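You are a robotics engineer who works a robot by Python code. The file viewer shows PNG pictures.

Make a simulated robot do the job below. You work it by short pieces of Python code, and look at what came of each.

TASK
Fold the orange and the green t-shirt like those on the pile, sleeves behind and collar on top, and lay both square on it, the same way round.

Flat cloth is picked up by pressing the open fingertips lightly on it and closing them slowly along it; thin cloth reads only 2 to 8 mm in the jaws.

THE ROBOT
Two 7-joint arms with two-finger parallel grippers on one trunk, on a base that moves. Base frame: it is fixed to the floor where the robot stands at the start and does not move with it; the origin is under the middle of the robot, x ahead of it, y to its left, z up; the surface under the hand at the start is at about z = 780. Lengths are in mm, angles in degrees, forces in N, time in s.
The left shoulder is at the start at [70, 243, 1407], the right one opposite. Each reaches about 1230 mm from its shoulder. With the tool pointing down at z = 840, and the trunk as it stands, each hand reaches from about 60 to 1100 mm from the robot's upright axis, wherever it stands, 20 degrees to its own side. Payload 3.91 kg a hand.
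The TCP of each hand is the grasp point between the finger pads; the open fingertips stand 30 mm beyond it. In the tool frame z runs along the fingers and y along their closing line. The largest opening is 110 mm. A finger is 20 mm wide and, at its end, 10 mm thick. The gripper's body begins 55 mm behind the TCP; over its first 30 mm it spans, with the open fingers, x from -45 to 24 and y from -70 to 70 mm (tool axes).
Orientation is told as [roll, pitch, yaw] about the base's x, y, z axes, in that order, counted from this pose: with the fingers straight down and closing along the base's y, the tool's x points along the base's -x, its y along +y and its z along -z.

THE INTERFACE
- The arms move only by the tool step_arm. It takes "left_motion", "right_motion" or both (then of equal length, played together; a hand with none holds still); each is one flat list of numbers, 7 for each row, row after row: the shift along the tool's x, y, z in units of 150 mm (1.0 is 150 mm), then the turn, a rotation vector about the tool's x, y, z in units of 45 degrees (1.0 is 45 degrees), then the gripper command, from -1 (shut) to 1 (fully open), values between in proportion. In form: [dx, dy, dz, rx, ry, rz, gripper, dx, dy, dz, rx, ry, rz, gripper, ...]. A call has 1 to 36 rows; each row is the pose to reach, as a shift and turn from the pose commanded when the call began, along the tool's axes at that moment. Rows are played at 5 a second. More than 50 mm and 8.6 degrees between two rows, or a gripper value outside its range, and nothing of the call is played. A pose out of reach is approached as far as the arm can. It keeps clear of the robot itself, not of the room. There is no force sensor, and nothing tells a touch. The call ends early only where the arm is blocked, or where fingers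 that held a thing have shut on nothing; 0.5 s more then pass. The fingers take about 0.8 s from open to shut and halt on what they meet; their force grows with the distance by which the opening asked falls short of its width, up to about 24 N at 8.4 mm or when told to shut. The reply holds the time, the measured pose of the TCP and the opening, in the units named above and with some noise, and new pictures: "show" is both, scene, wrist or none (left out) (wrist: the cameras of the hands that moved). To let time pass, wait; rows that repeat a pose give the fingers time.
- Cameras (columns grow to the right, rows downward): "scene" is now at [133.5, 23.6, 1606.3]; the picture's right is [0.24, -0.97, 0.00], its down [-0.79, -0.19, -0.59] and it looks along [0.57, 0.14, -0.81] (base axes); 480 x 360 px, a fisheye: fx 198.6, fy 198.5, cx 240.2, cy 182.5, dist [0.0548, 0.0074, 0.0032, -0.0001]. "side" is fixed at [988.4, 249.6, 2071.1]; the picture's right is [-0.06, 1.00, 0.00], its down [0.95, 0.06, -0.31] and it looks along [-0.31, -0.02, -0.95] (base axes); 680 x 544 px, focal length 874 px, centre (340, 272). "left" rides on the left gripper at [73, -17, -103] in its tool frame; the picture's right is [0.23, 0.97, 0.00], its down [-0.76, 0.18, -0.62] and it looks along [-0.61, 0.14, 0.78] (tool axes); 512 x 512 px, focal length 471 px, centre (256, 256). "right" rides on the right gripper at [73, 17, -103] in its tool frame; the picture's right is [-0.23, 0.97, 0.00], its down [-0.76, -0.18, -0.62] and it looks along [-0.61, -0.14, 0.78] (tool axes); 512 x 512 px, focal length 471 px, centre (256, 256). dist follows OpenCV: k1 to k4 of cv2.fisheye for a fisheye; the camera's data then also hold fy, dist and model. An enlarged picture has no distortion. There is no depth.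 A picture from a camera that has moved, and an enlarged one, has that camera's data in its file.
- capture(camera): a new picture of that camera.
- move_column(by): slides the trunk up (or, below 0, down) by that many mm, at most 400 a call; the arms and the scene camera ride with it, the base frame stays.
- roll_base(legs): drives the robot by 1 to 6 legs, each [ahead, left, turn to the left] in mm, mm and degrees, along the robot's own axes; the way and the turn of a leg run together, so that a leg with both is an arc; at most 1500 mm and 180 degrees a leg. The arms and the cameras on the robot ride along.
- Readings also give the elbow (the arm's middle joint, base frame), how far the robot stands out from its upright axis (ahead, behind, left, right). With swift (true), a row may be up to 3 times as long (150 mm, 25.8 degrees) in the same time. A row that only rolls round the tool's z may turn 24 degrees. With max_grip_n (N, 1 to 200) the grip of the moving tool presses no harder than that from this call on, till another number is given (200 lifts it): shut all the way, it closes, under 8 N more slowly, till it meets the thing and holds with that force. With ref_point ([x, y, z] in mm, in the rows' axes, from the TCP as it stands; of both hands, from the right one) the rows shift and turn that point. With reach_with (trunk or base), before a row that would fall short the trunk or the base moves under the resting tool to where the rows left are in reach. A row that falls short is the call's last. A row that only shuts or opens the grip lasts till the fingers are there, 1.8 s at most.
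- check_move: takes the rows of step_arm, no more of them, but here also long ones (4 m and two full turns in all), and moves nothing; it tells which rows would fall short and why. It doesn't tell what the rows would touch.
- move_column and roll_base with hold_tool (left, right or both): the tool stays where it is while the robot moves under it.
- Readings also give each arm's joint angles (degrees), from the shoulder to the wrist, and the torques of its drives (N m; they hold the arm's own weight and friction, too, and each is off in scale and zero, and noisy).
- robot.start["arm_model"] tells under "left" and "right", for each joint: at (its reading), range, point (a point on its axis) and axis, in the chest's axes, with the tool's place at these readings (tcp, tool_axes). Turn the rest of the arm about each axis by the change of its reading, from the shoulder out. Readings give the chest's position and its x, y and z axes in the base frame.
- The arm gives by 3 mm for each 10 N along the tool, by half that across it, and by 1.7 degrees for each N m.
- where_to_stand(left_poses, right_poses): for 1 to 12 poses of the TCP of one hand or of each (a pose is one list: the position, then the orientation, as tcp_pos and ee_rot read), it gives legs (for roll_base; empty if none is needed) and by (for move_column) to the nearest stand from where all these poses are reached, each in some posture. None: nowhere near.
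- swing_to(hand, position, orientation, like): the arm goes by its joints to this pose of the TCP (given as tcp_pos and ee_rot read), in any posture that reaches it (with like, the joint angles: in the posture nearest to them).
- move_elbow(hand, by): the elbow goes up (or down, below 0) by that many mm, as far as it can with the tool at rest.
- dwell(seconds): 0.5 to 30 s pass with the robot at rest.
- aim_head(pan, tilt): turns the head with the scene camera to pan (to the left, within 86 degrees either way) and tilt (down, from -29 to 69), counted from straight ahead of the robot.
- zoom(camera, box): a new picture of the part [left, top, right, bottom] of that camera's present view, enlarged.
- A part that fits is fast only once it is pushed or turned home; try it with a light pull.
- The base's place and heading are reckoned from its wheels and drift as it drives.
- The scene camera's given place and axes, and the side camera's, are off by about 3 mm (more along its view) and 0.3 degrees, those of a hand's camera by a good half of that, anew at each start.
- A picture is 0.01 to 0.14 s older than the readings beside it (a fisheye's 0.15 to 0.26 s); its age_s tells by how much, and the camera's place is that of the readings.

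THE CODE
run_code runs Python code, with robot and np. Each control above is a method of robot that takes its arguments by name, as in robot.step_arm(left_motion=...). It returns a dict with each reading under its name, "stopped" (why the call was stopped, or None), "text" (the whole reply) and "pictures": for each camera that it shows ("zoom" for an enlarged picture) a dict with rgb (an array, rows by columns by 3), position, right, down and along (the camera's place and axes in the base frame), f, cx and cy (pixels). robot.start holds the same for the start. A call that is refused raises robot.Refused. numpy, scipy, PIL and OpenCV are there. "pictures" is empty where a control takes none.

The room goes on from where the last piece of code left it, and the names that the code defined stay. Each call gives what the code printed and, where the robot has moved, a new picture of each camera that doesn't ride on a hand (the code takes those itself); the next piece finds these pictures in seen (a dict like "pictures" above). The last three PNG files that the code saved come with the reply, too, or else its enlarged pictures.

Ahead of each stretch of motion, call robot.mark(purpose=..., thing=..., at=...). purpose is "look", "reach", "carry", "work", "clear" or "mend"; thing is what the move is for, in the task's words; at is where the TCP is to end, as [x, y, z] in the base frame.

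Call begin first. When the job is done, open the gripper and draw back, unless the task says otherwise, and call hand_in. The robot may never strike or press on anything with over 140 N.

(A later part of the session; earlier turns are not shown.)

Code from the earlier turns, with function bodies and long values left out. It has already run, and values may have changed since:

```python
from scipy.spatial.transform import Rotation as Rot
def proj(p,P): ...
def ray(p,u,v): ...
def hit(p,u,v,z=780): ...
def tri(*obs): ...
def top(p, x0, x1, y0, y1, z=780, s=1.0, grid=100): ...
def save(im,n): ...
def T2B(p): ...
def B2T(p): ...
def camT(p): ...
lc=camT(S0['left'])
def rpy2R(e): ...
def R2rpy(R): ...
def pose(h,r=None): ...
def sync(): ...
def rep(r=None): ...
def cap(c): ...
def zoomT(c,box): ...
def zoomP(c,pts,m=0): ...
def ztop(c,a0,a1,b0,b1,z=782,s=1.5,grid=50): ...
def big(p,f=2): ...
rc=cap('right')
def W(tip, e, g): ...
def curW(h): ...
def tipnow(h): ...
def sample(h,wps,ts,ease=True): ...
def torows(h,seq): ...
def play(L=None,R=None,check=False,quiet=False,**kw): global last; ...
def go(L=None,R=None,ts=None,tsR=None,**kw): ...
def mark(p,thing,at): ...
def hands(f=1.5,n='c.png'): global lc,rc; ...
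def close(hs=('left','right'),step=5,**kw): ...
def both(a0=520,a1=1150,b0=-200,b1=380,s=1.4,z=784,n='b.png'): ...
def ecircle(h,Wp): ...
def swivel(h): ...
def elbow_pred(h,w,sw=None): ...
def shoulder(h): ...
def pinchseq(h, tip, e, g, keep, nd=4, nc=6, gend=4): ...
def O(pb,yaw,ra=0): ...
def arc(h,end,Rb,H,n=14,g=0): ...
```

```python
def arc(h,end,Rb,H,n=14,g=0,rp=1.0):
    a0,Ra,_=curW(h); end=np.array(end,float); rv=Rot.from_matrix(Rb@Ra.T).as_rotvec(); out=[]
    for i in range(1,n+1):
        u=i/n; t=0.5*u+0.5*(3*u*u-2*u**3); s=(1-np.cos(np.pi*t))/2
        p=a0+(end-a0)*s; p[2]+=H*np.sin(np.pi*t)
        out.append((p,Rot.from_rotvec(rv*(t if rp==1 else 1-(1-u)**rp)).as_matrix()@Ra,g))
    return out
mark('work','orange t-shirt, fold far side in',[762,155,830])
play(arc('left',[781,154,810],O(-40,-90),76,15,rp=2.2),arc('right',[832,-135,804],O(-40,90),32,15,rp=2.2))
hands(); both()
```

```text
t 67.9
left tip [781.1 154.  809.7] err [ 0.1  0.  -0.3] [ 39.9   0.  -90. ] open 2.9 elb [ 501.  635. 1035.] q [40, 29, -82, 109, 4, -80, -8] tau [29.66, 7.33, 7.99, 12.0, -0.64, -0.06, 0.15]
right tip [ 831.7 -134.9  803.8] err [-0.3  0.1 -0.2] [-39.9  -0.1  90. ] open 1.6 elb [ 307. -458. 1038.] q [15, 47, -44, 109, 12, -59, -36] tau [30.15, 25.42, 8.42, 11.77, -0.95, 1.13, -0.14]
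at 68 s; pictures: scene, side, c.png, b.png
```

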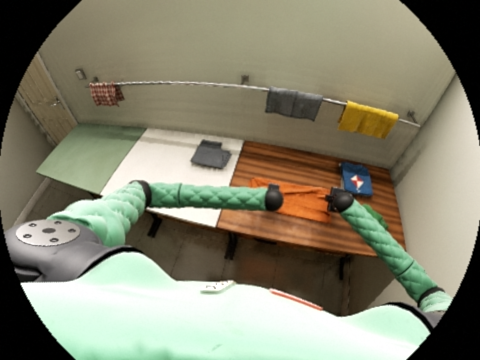

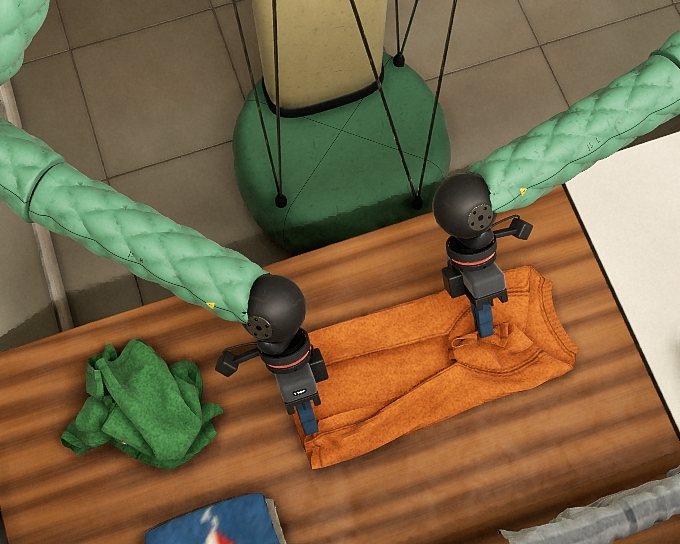

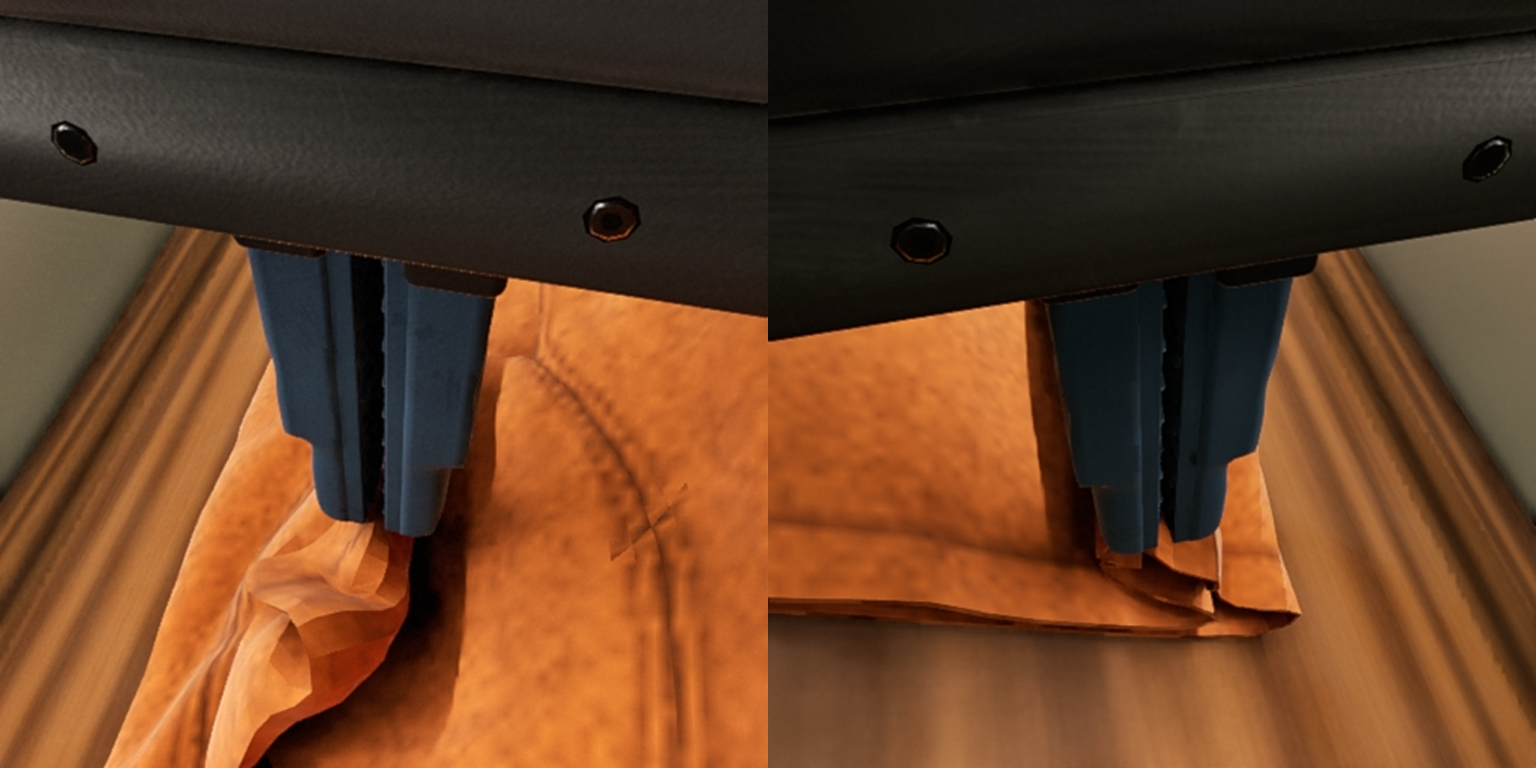

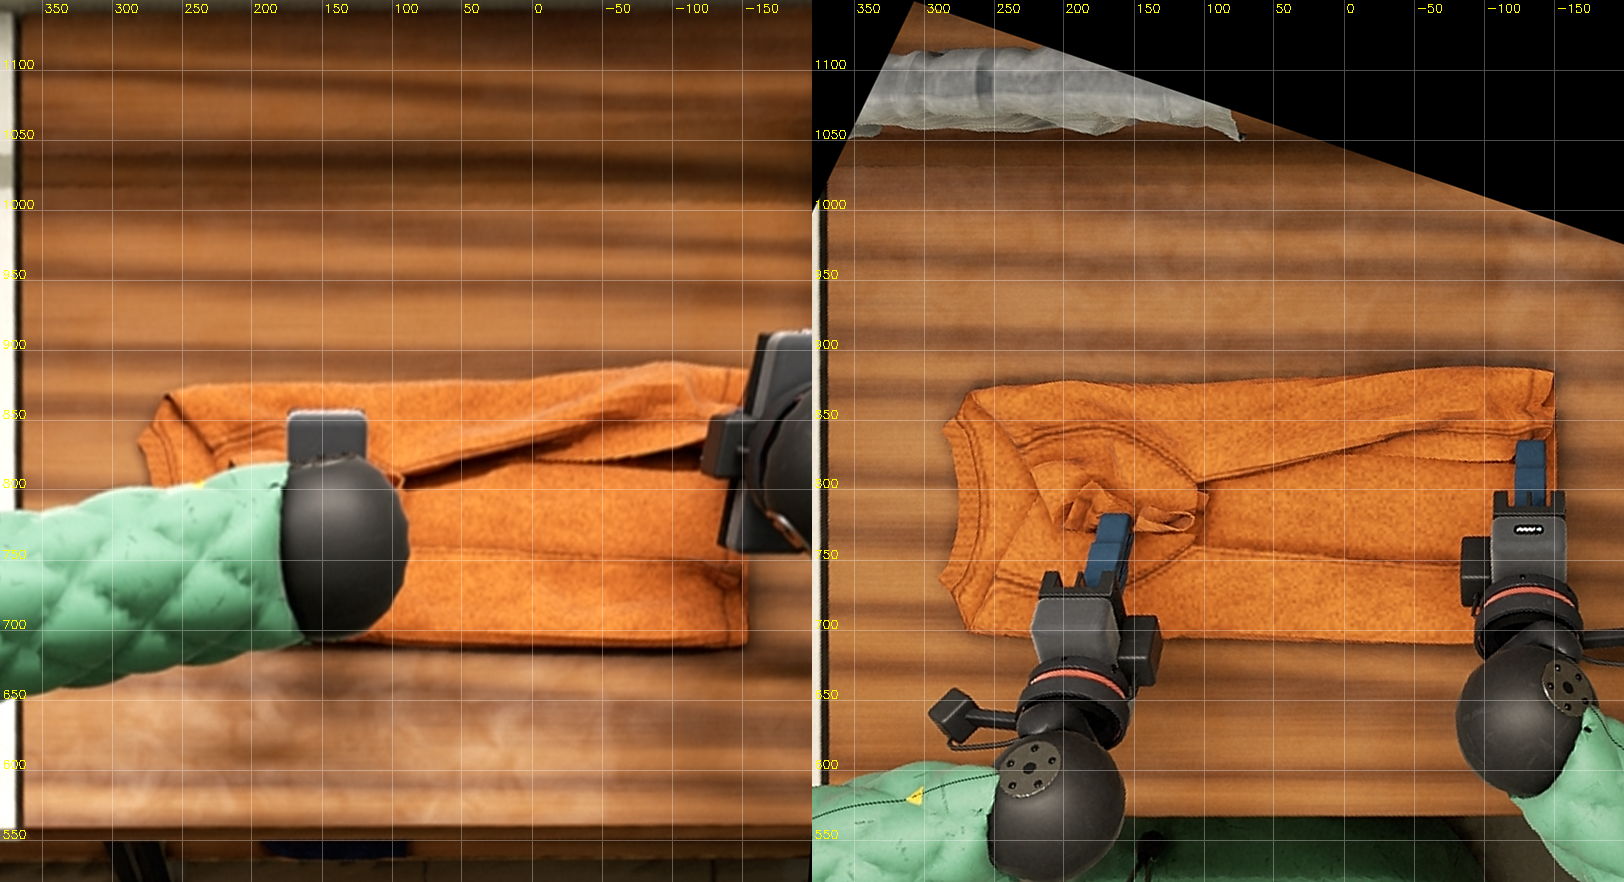

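```python
go([W([776,154,803],O(-40,-90),0)],[W([806,-135,798],O(-40,90),0)],[4])
both(640,940,-200,330,1.7)
```

```text
t 69.4
left tip [775.8 154.  803. ] err [-0.2 -0.  -0. ] [ 39.8   0.  -90. ] open 2.9 elb [ 497.  636. 1032.] q [40, 29, -82, 109, 3, -80, -7] tau [31.12, 6.47, 8.19, 11.66, -0.9, -0.17, 0.31]
right tip [ 806.3 -135.1  798.6] err [ 0.3 -0.1  0.6] [-39.9  -0.1  90. ] open 1.6 elb [ 290. -465. 1040.] q [13, 48, -44, 111, 10, -59, -35] tau [27.42, 22.31, 8.43, 12.17, -0.64, 1.32, -0.14]
at 69 s; pictures: scene, side, b.png
```

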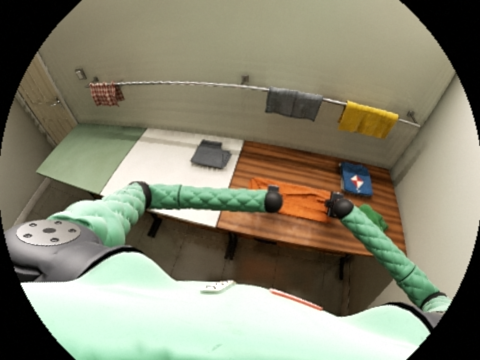

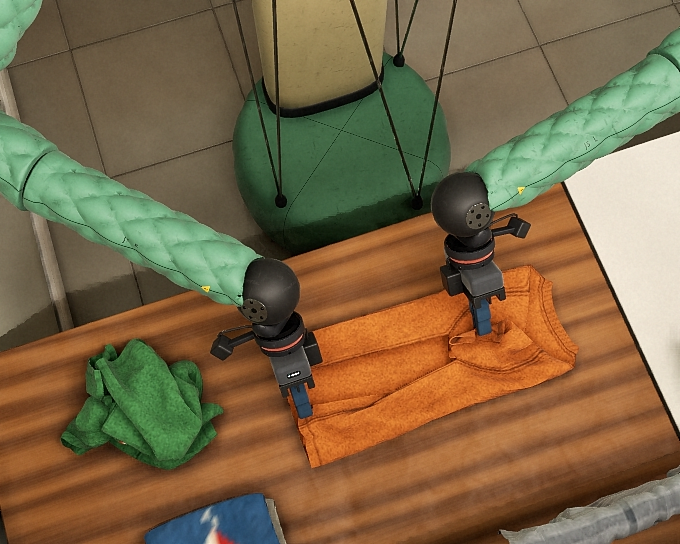

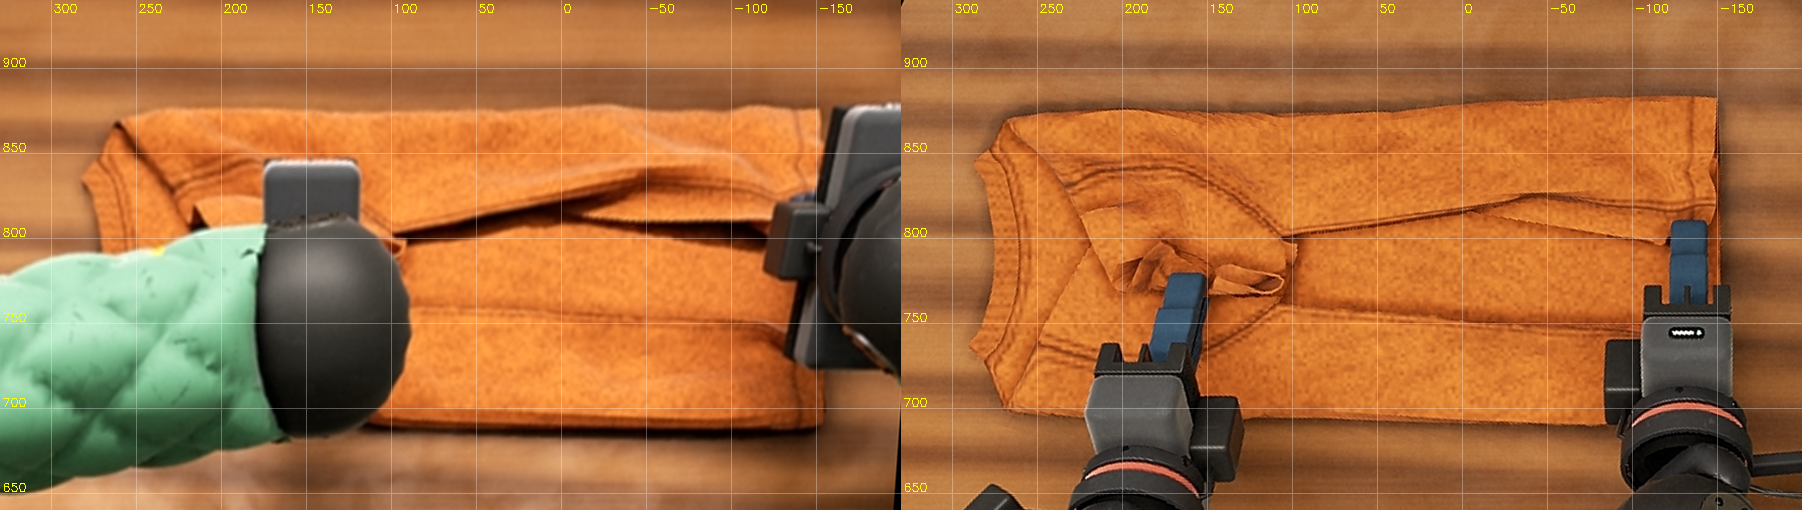

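```python
go([W([774,154,802],O(-36,-90),0),W([768,156,802],O(-24,-90),20),W([732,160,799],O(-10,-90),22)],
   [W([789,-135,797],O(-36,90),0),W([783,-135,797],O(-24,90),20),W([752,-135,796],O(-10,90),22)],[3,6,10],quiet=True)
mark('reach','orange t-shirt, shoulders',[800,250,900])
go([W([730,180,840],O(-5,-100),30),W([800,310,880],O(0,-140),40)],[W([735,-110,835],O(-5,82),30),W([690,40,880],O(0,45),40)],[3,9])
both(640,940,-200,330,1.7); hands()
```

```text
Traceback (most recent call last):
  File "code29", line 5, in <module>
    go([W([730,180,840],O(-5,-100),30),W([800,310,880],O(0,-140),40)],[W([735,-110,835],O(-5,82),30),W([690,40,880],O(0,45),40)],[3,9])
    ~~^^^^^^^^^^^^^^^^^^^^^^^^^^^^^^^^^^^^^^^^^^^^^^^^^^^^^^^^^^^^^^^^^^^^^^^^^^^^^^^^^^^^^^^^^^^^^^^^^^^^^^^^^^^^^^^^^^^^^^^^^^^^^^^^^
  File "code9", line 47, in go
    return play(sample('left',L,ts) if L else None, sample('right',R,tsR or ts) if R else None,**kw)
  File "code9", line 35, in play
    last=robot.step_arm(**args,**kw)
Refused: row 6 steps farther than a row can; nothing moved
at 72 s; pictures: scene, side
```

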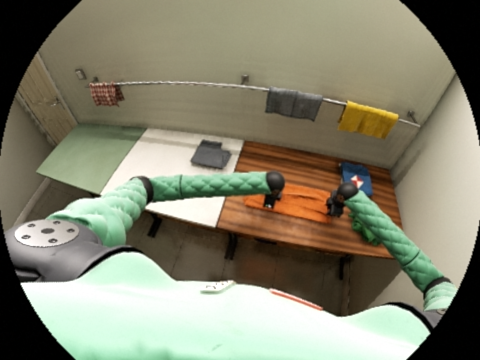

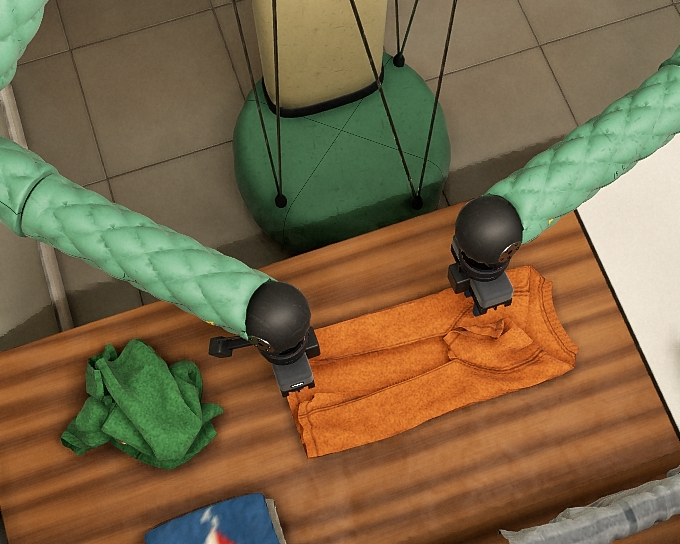

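```python
both(640,940,-200,330,1.7); hands()
p=zoomP('side',[[690,300,790],[890,300,790],[690,70,790],[890,70,790]]); save(big(p,1.6)[::-1,::-1].copy(),'a.png')
rep()
```

```text
t 71.9 stopped None
left [726.6 160.3 828.4] [ 10.    0.  -89.9] open 22.6 elbow [ 514.  632. 1045.] q [42, 29, -77, 107, 37, -87, -17] tau [32.79, 7.33, 9.49, 11.62, -0.16, 0.03, 0.23]
right [ 746.7 -135.1  825.9] [-9.9  0.  90. ] open 20.3 elbow [ 337. -468. 1061.] q [21, 48, -47, 110, 40, -81, -44] tau [30.84, 23.09, 9.23, 11.19, -0.34, 0.68, -0.09]
at 72 s; pictures: b.png, c.png, a.png
```

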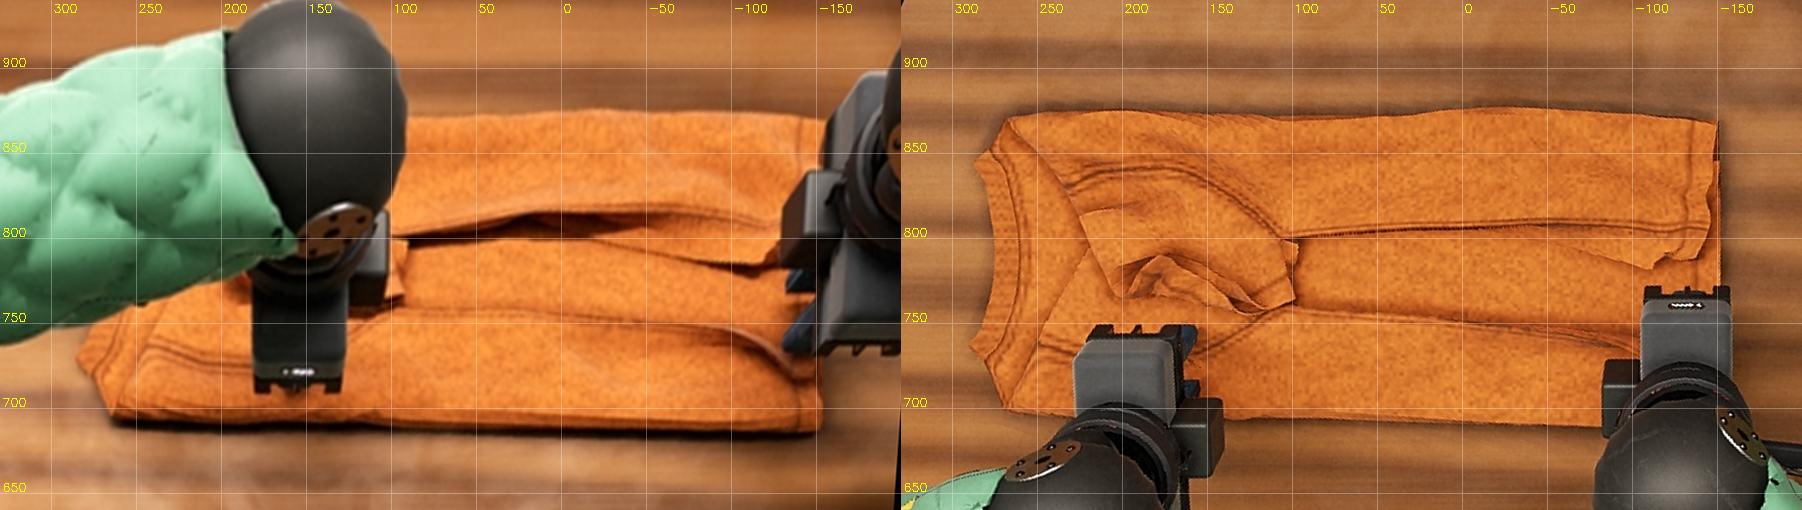

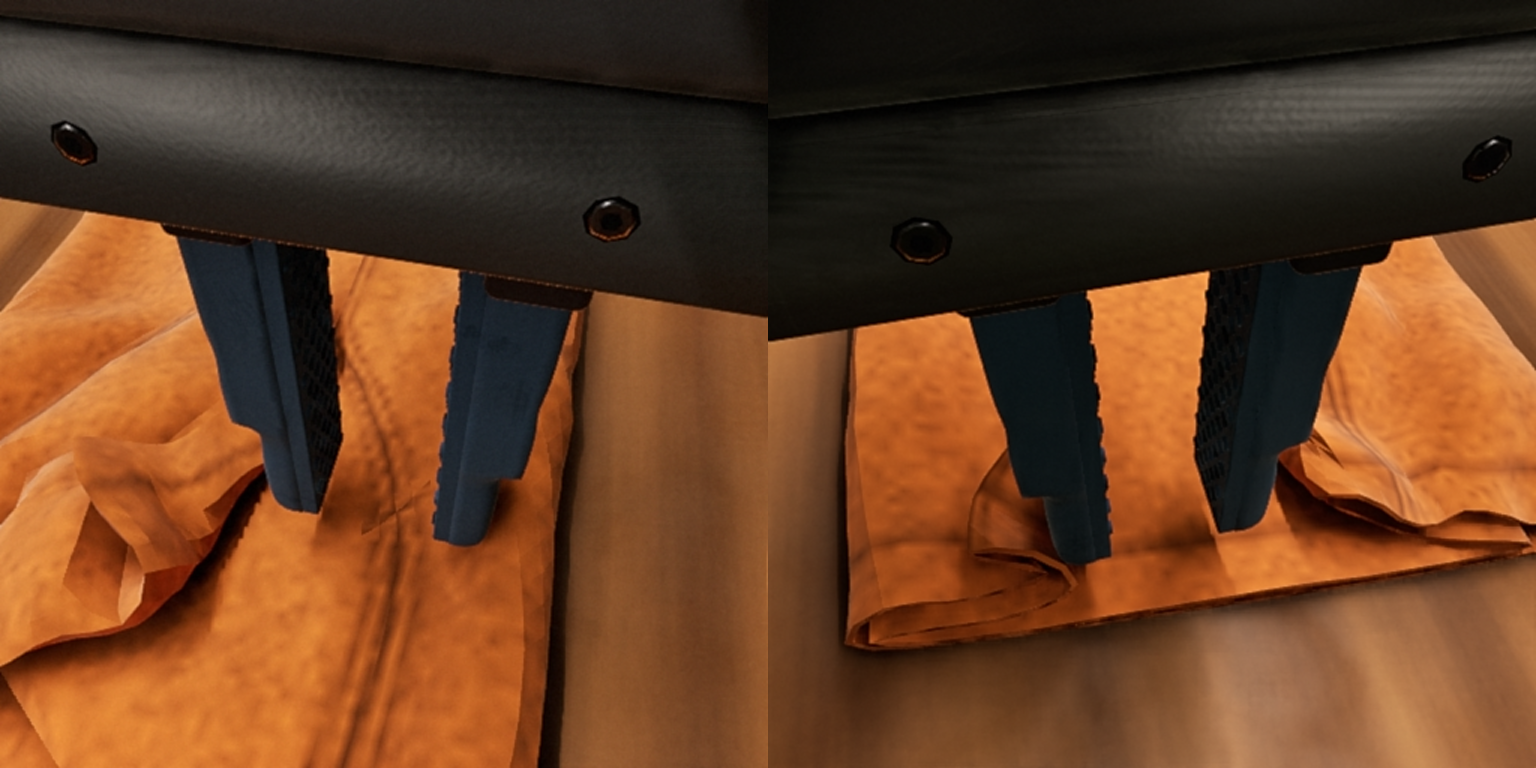

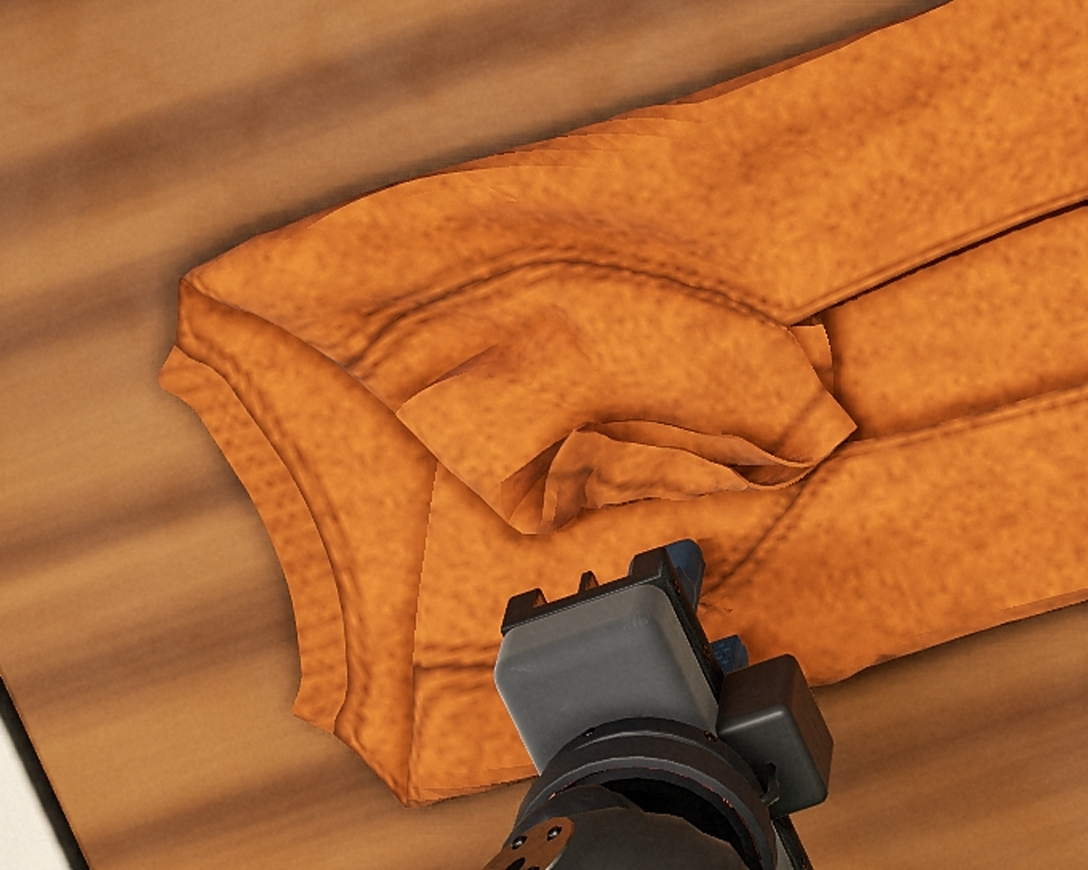

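```python
def rp(p,u,v,f):  # pixel of a picture that I enlarged by f and turned by 180 degrees
    H,Wd=p['rgb'].shape[:2]; return (p,Wd-u/f,H-v/f)
print(tri(rp(p,583,425,1.6),rp(lc,76,437,1.5)))
print(tri(rp(p,522,532,1.6),rp(lc,125,620,1.5)))
print(tri(rp(p,398,410,1.6),rp(lc,0,665,1.5)))
print(tri(rp(p,812,462,1.6),rp(lc,262,462,1.5)))
```

```text
(array([796.7358676 , 165.22276293, 817.45718369]), [0.9327734184030669, 0.9327734184030126])
(array([771.71552862, 197.21077798, 807.86098154]), [0.046030814469275365, 0.0460308144692712])
(array([811.09254553, 213.5724654 , 791.81678881]), [8.958200112418687, 8.95820011241879])
(array([767.32057561, 127.07112096, 770.2161563 ]), [14.405384755572692, 14.40538475557289])
at 72 s; pictures: none, as the robot has not moved
```

```python
mark('mend','orange t-shirt, flatten the sleeve tip',[789,168,836])
go([W([738,161,824],O(-6,-90),28),W([780,166,832],O(0,-90),34),W([790,167,806],O(0,-90),34)],
   [W([750,-130,825],O(-6,86),26),W([735,-95,860],O(0,70),34),W([725,-60,870],O(0,55),40)],[3,6,9],quiet=True)
a,R,_=curW('left'); play([(a,R,0)]); hands()
```

```text
t 75.6
left tip [790.4 167.8 806.1] err [0.4 0.8 0.1] [  0.    0.1 -89.9] open 2.3 elb [ 543.  608. 1060.] q [45, 26, -73, 97, 50, -89, -25] tau [37.86, 5.53, 9.45, 11.11, -0.03, -0.22, 0.18]
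right tip [724.4 -58.7 870. ] err [-0.6  1.3  0. ] [ 0.  -0.1 55.1] open 40.3 elb [ 366. -408. 1016.] q [22, 40, -41, 115, 45, -102, -7] tau [32.03, 17.8, 9.19, 11.74, -0.05, 0.62, -0.11]
at 76 s; pictures: scene, side, c.png
```

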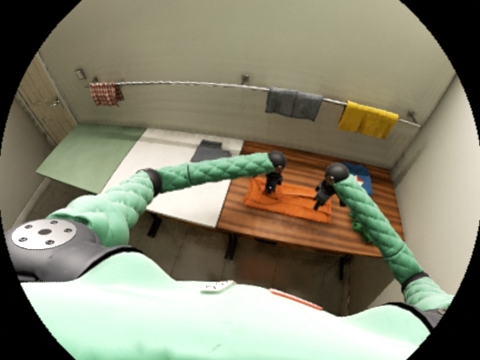

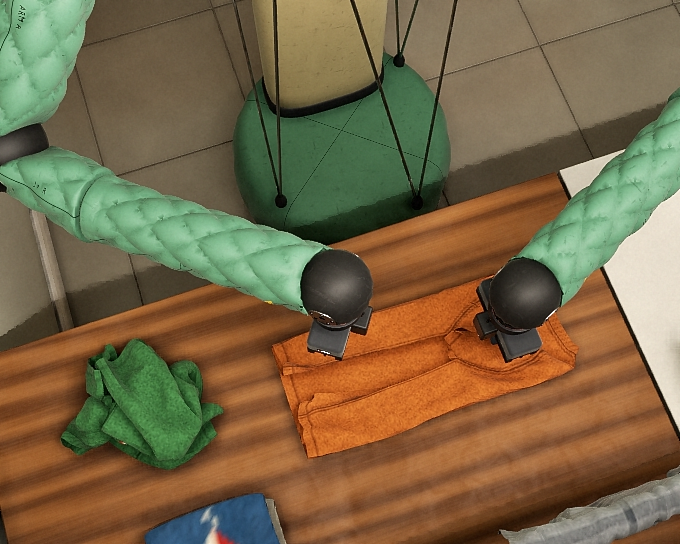

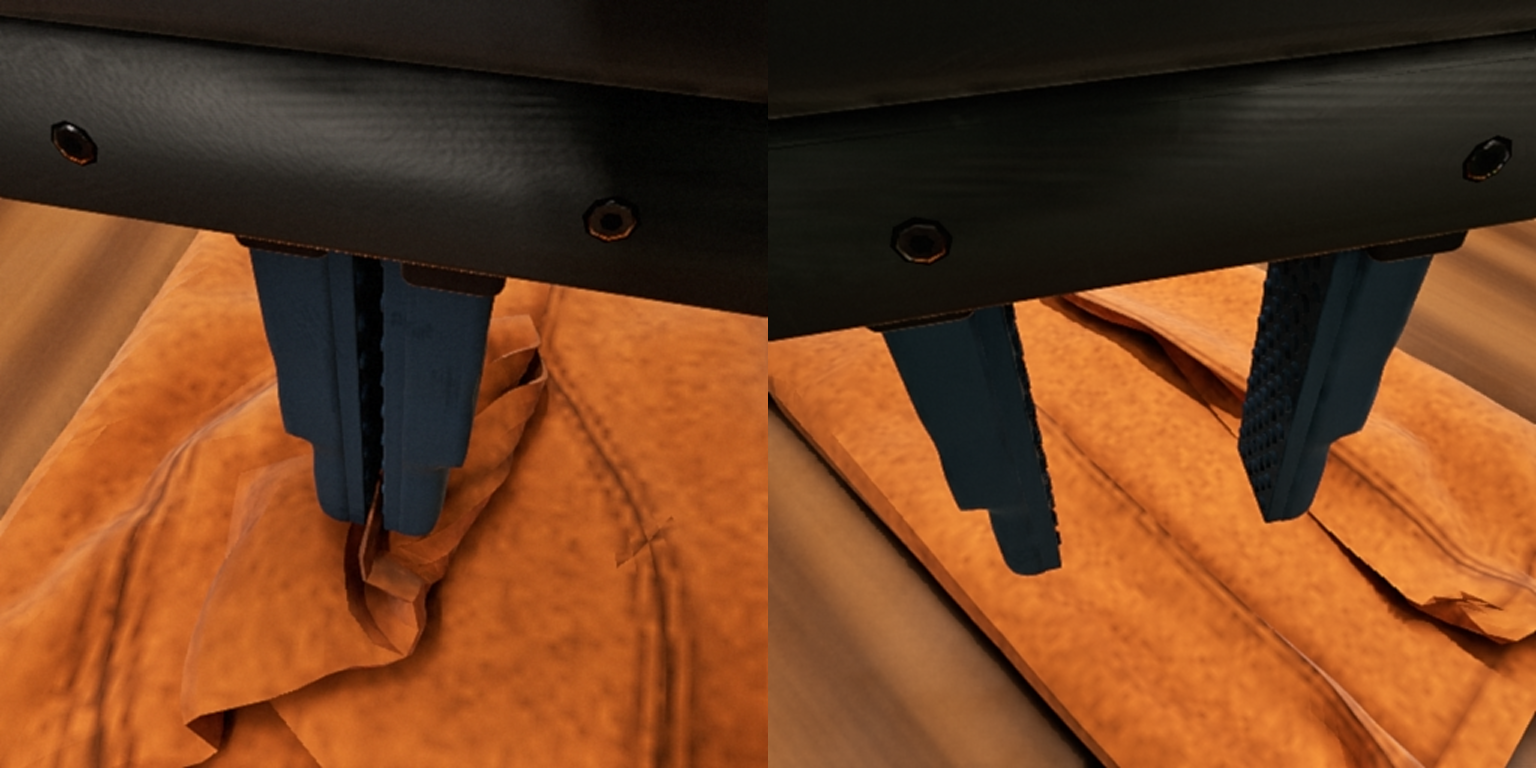

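```python
go([W([765,167,812],O(-22,-90),0),W([733,166,797],O(-45,-90),0)],None,[4,8])
hands(); both(640,940,-200,330,1.7)
```

```text
t 77.6
left tip [733.5 166.5 798. ] err [0.5 0.5 1. ] [ 45.2  -0.1 -89.9] open 2.3 elb [ 469.  654. 1022.] q [36, 31, -85, 112, -6, -81, -3] tau [28.33, 7.12, 6.99, 11.8, -0.78, 0.02, 0.04]
right tip [724.5 -58.9 869.9] err [-0.5  1.1 -0.1] [ 0.  -0.1 55.1] open 40.3 elb [ 367. -407. 1016.] q [22, 40, -41, 115, 45, -102, -7] tau [34.58, 14.87, 9.91, 11.32, -0.43, 0.57, 0.06]
at 78 s; pictures: scene, side, c.png, b.png
```

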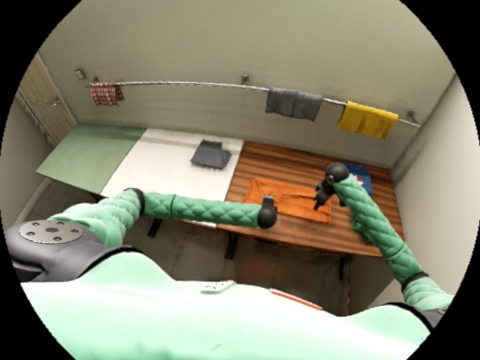

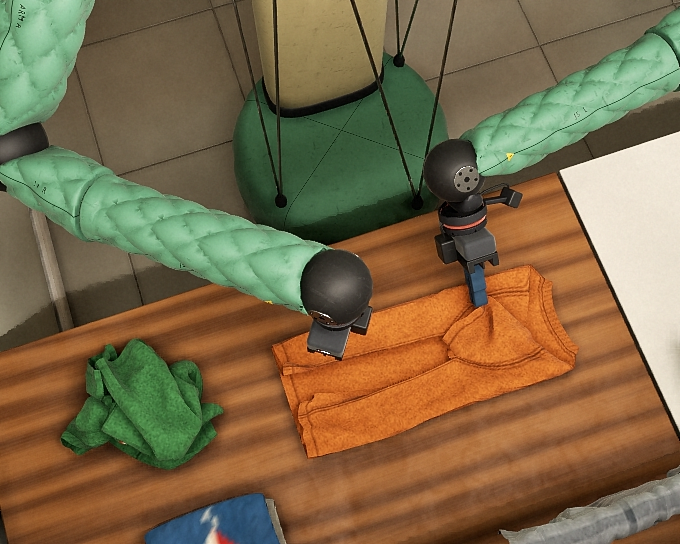

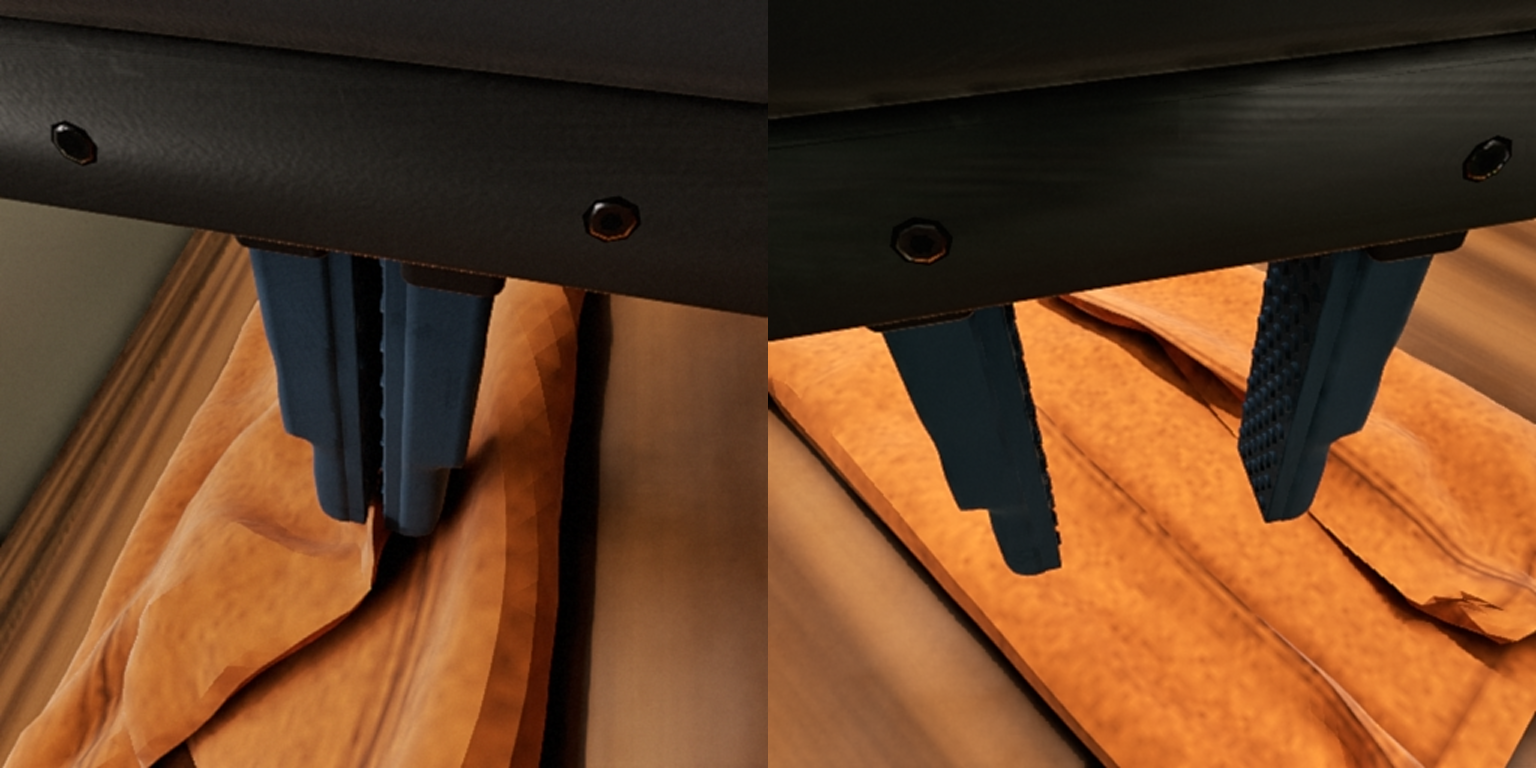

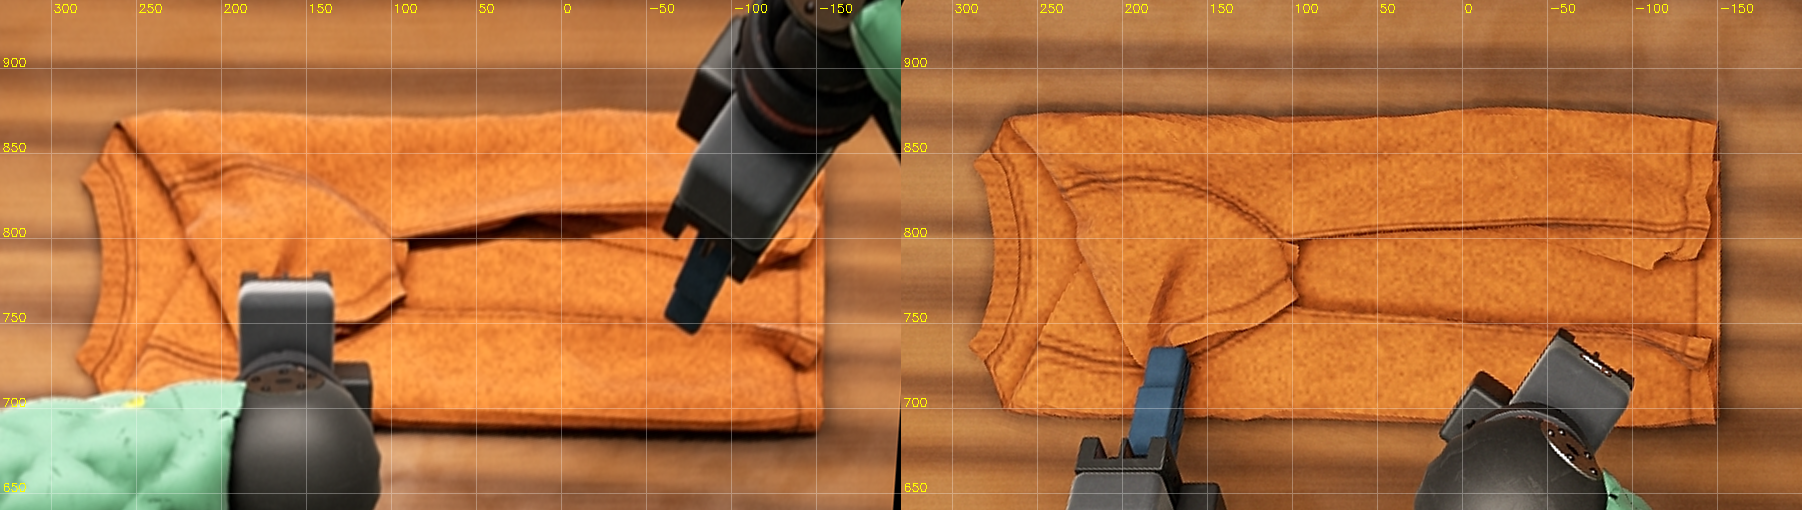

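```python
def go(L=None,R=None,ts=None,tsR=None,vmax=48,amax=8.3,**kw):
    tsR=tsR or ts
    for k in np.arange(1,4,0.05):
        f=lambda t:[int(round(x*k)) for x in t]
        sl=sample('left',L,f(ts)) if L else None; sr=sample('right',R,f(tsR)) if R else None
        if all(s is None or (torows(h,s)[1]<=vmax and torows(h,s)[2]<=amax) for h,s in (('left',sl),('right',sr))): break
    return play(sl,sr,**kw)
mark('clear','orange t-shirt',[700,166,830])
go([W([729,166,797],O(-42,-90),14),W([706,168,806],O(-32,-92),16)],None,[2,5],quiet=True)
mark('reach','orange t-shirt, shoulder corners',[858,252,835])
Lw=[W([740,215,845],O(-12,-112),24),W([856,252,806],O(6,-180,-4),28)]
Rw=[W([700,30,865],O(-4,38),34),W([710,254,806],O(-6,0,-4),28)]
go(Lw,Rw,[5,15],[6,17],check=True)
```

```text
left rows 20 max step 17.5 mm 7.8 deg
right rows 20 max step 24.1 mm 3.9 deg
every row is in reach
at 80 s; pictures: scene, side
```

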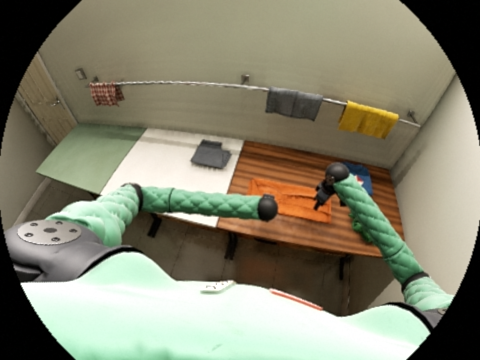

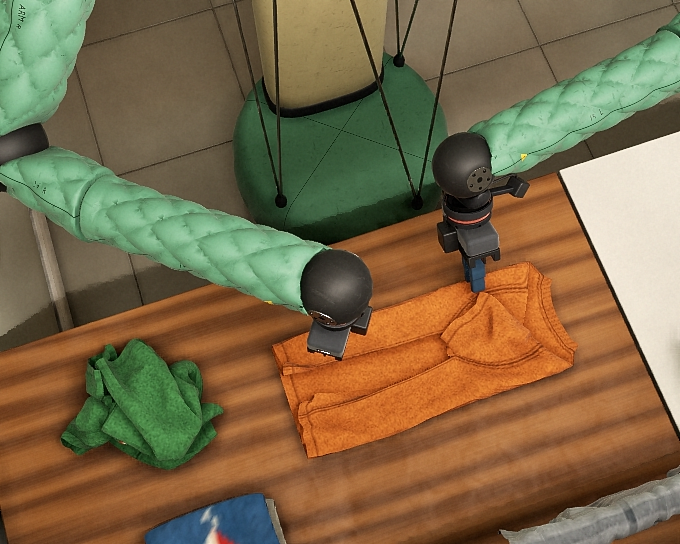

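```python
both(640,940,-200,330,1.7)
Lw=[W([750,215,845],O(-10,-114),24),W([852,252,806],O(6,-180,-4),28)]
Rw=[W([700,10,868],O(-4,38),34),W([706,254,806],O(-6,0,-4),28)]
go(Lw,Rw,[5,14],[7,18])
hands()
save(np.hstack([top(lc,780,920,180,320,784,4,20),top(rc,650,790,180,320,784,4,20)]),'a.png')
```

```text
t 85.3
left tip [852.5 252.5 806.3] err [0.5 0.5 0.3] [  4.3  -5.9 179.8] open 27.8 elb [ 591.  663. 1166.] q [59, 33, -87, 89, 71, -76, -122] tau [43.85, 7.54, 11.02, 5.27, -0.04, -0.03, 0.06]
right tip [706.  254.9 806.3] err [-0.   0.9  0.3] [-4.  -6.2  0.2] open 28.3 elb [ 368. -105.  899.] q [18, 6, -48, 102, 10, -108, 50] tau [32.5, -14.3, 3.46, 15.94, 0.01, 0.87, -0.23]
at 85 s; pictures: scene, side, b.png, c.png, a.png
```

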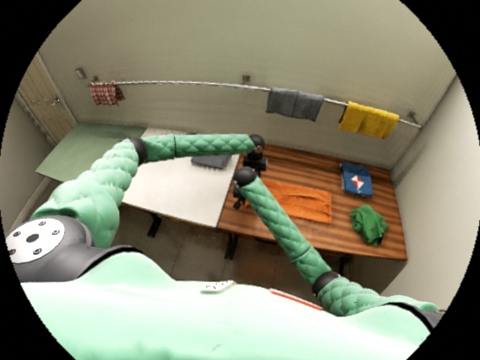

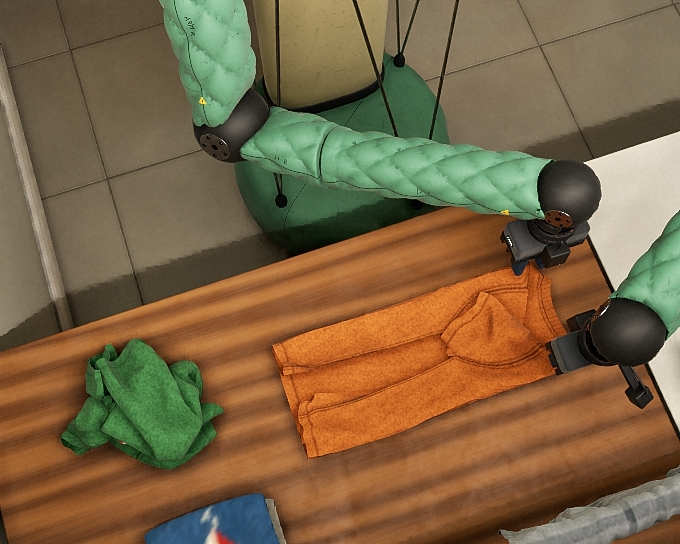

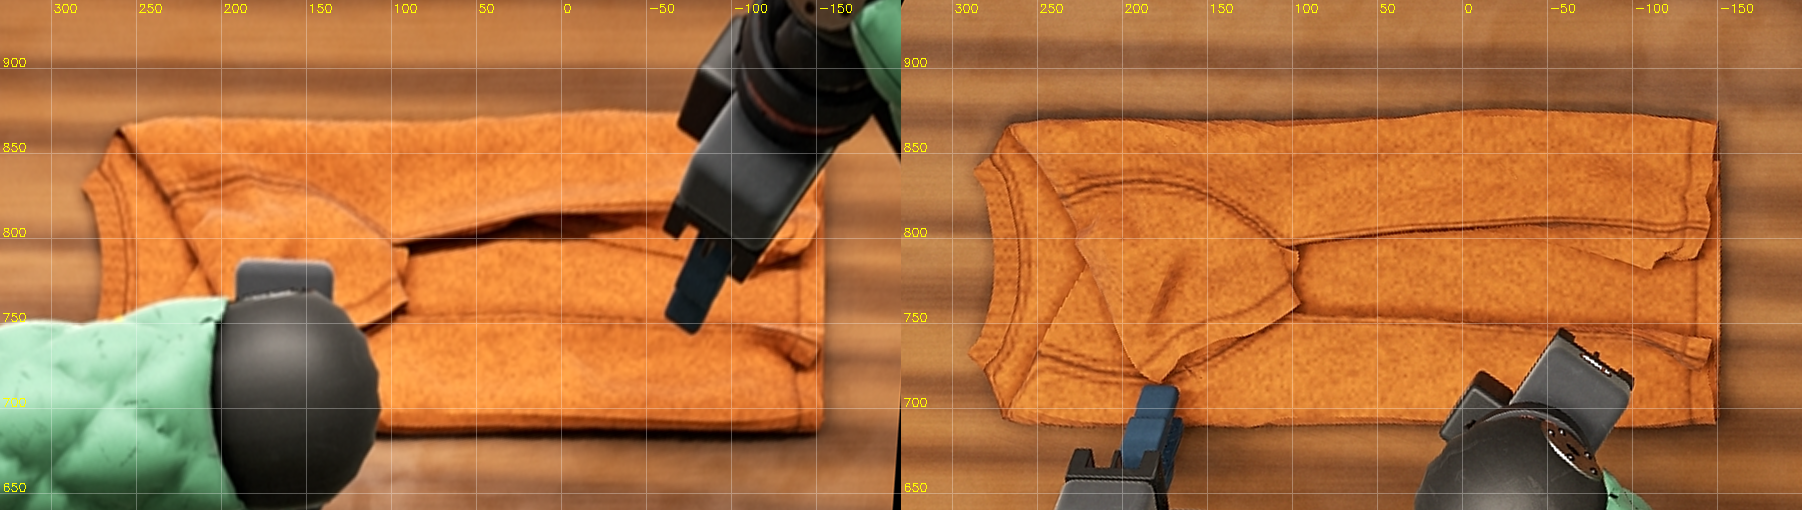

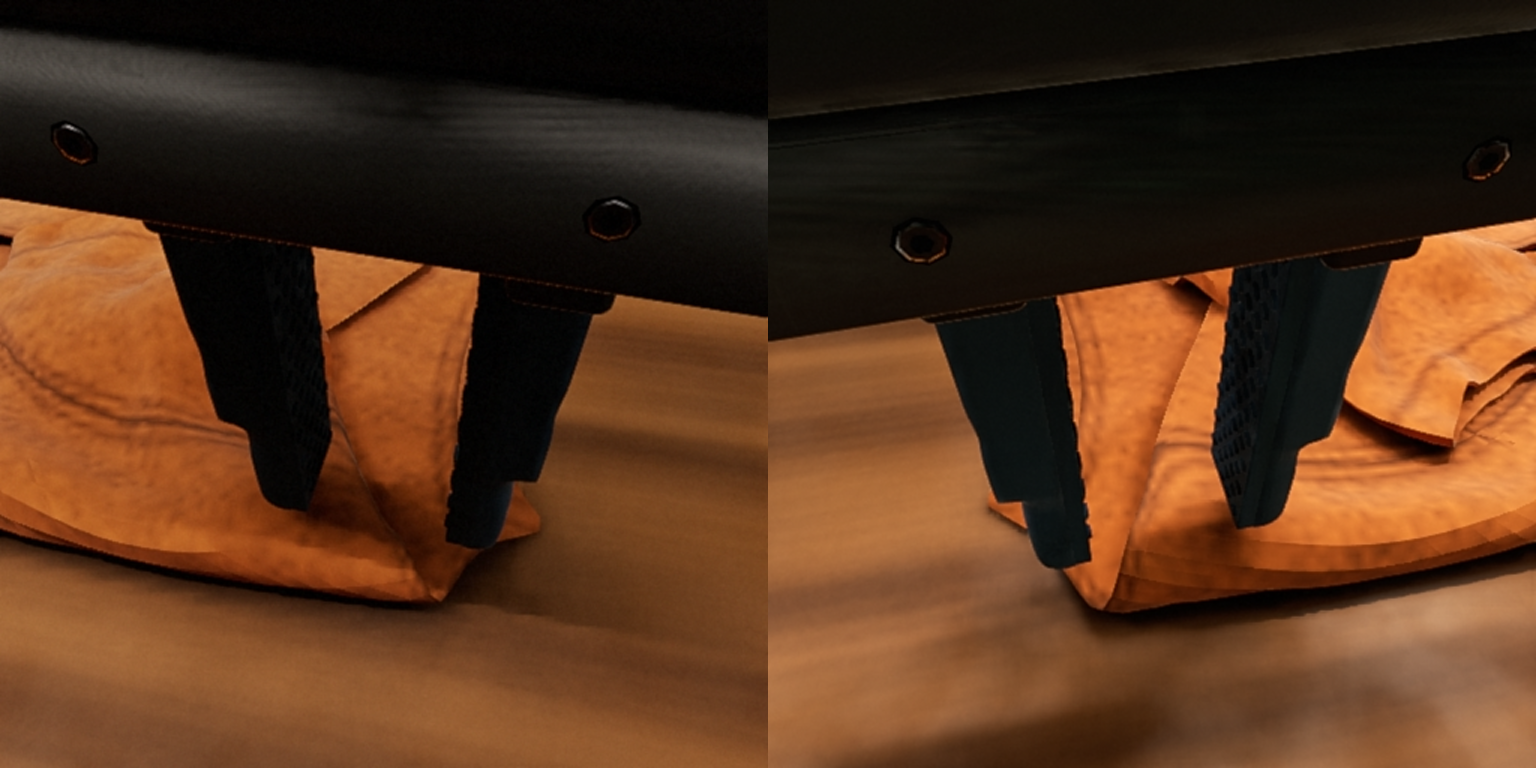

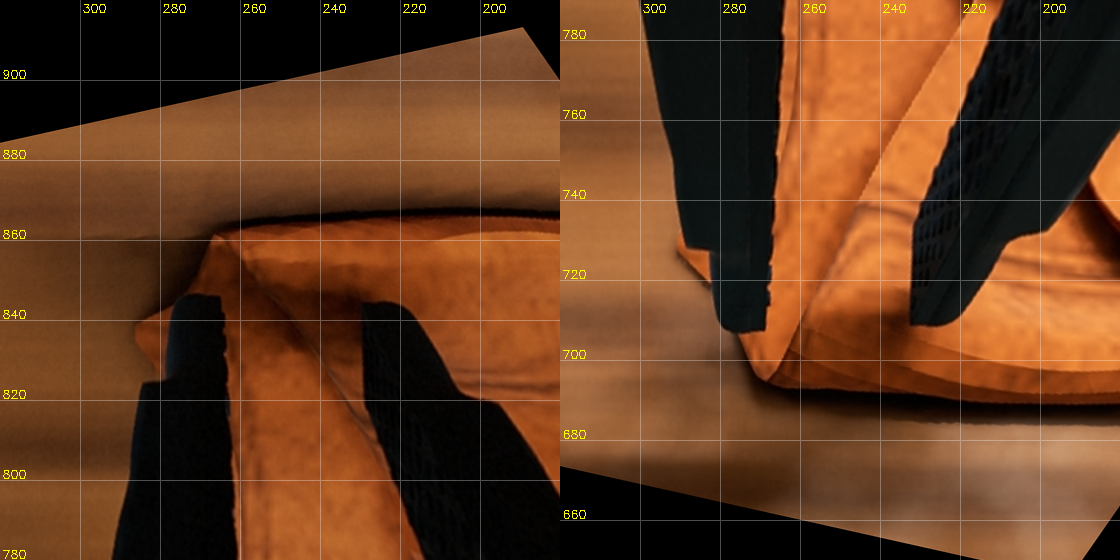

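```python
mark('work','orange t-shirt, pinch the shoulders',[850,237,812])
play(pinchseq('left',[849,249,780.5],O(6,-180,-4),32,[0,-1,0],gend=6),pinchseq('right',[708,251,780.5],O(-6,0,-4),32,[0,-1,0],gend=6))
hands()
```

```text
t 92.6
left tip [850.5 236.9 784.1] err [1.5 0.9 3.6] [   4.1   -5.9 -179.9] open 7.0 elb [ 594.  645. 1152.] q [58, 30, -88, 87, 70, -75, -122] tau [38.36, 6.4, 7.96, 4.61, 0.12, 0.45, 0.12]
right tip [708.2 240.  784.3] err [0.2 2.  3.8] [-4. -6.  0.] open 6.2 elb [ 361. -118.  897.] q [17, 7, -48, 101, 10, -106, 49] tau [27.75, -7.97, 5.46, 11.42, -0.33, 0.25, -0.07]
at 93 s; pictures: scene, side, c.png
```

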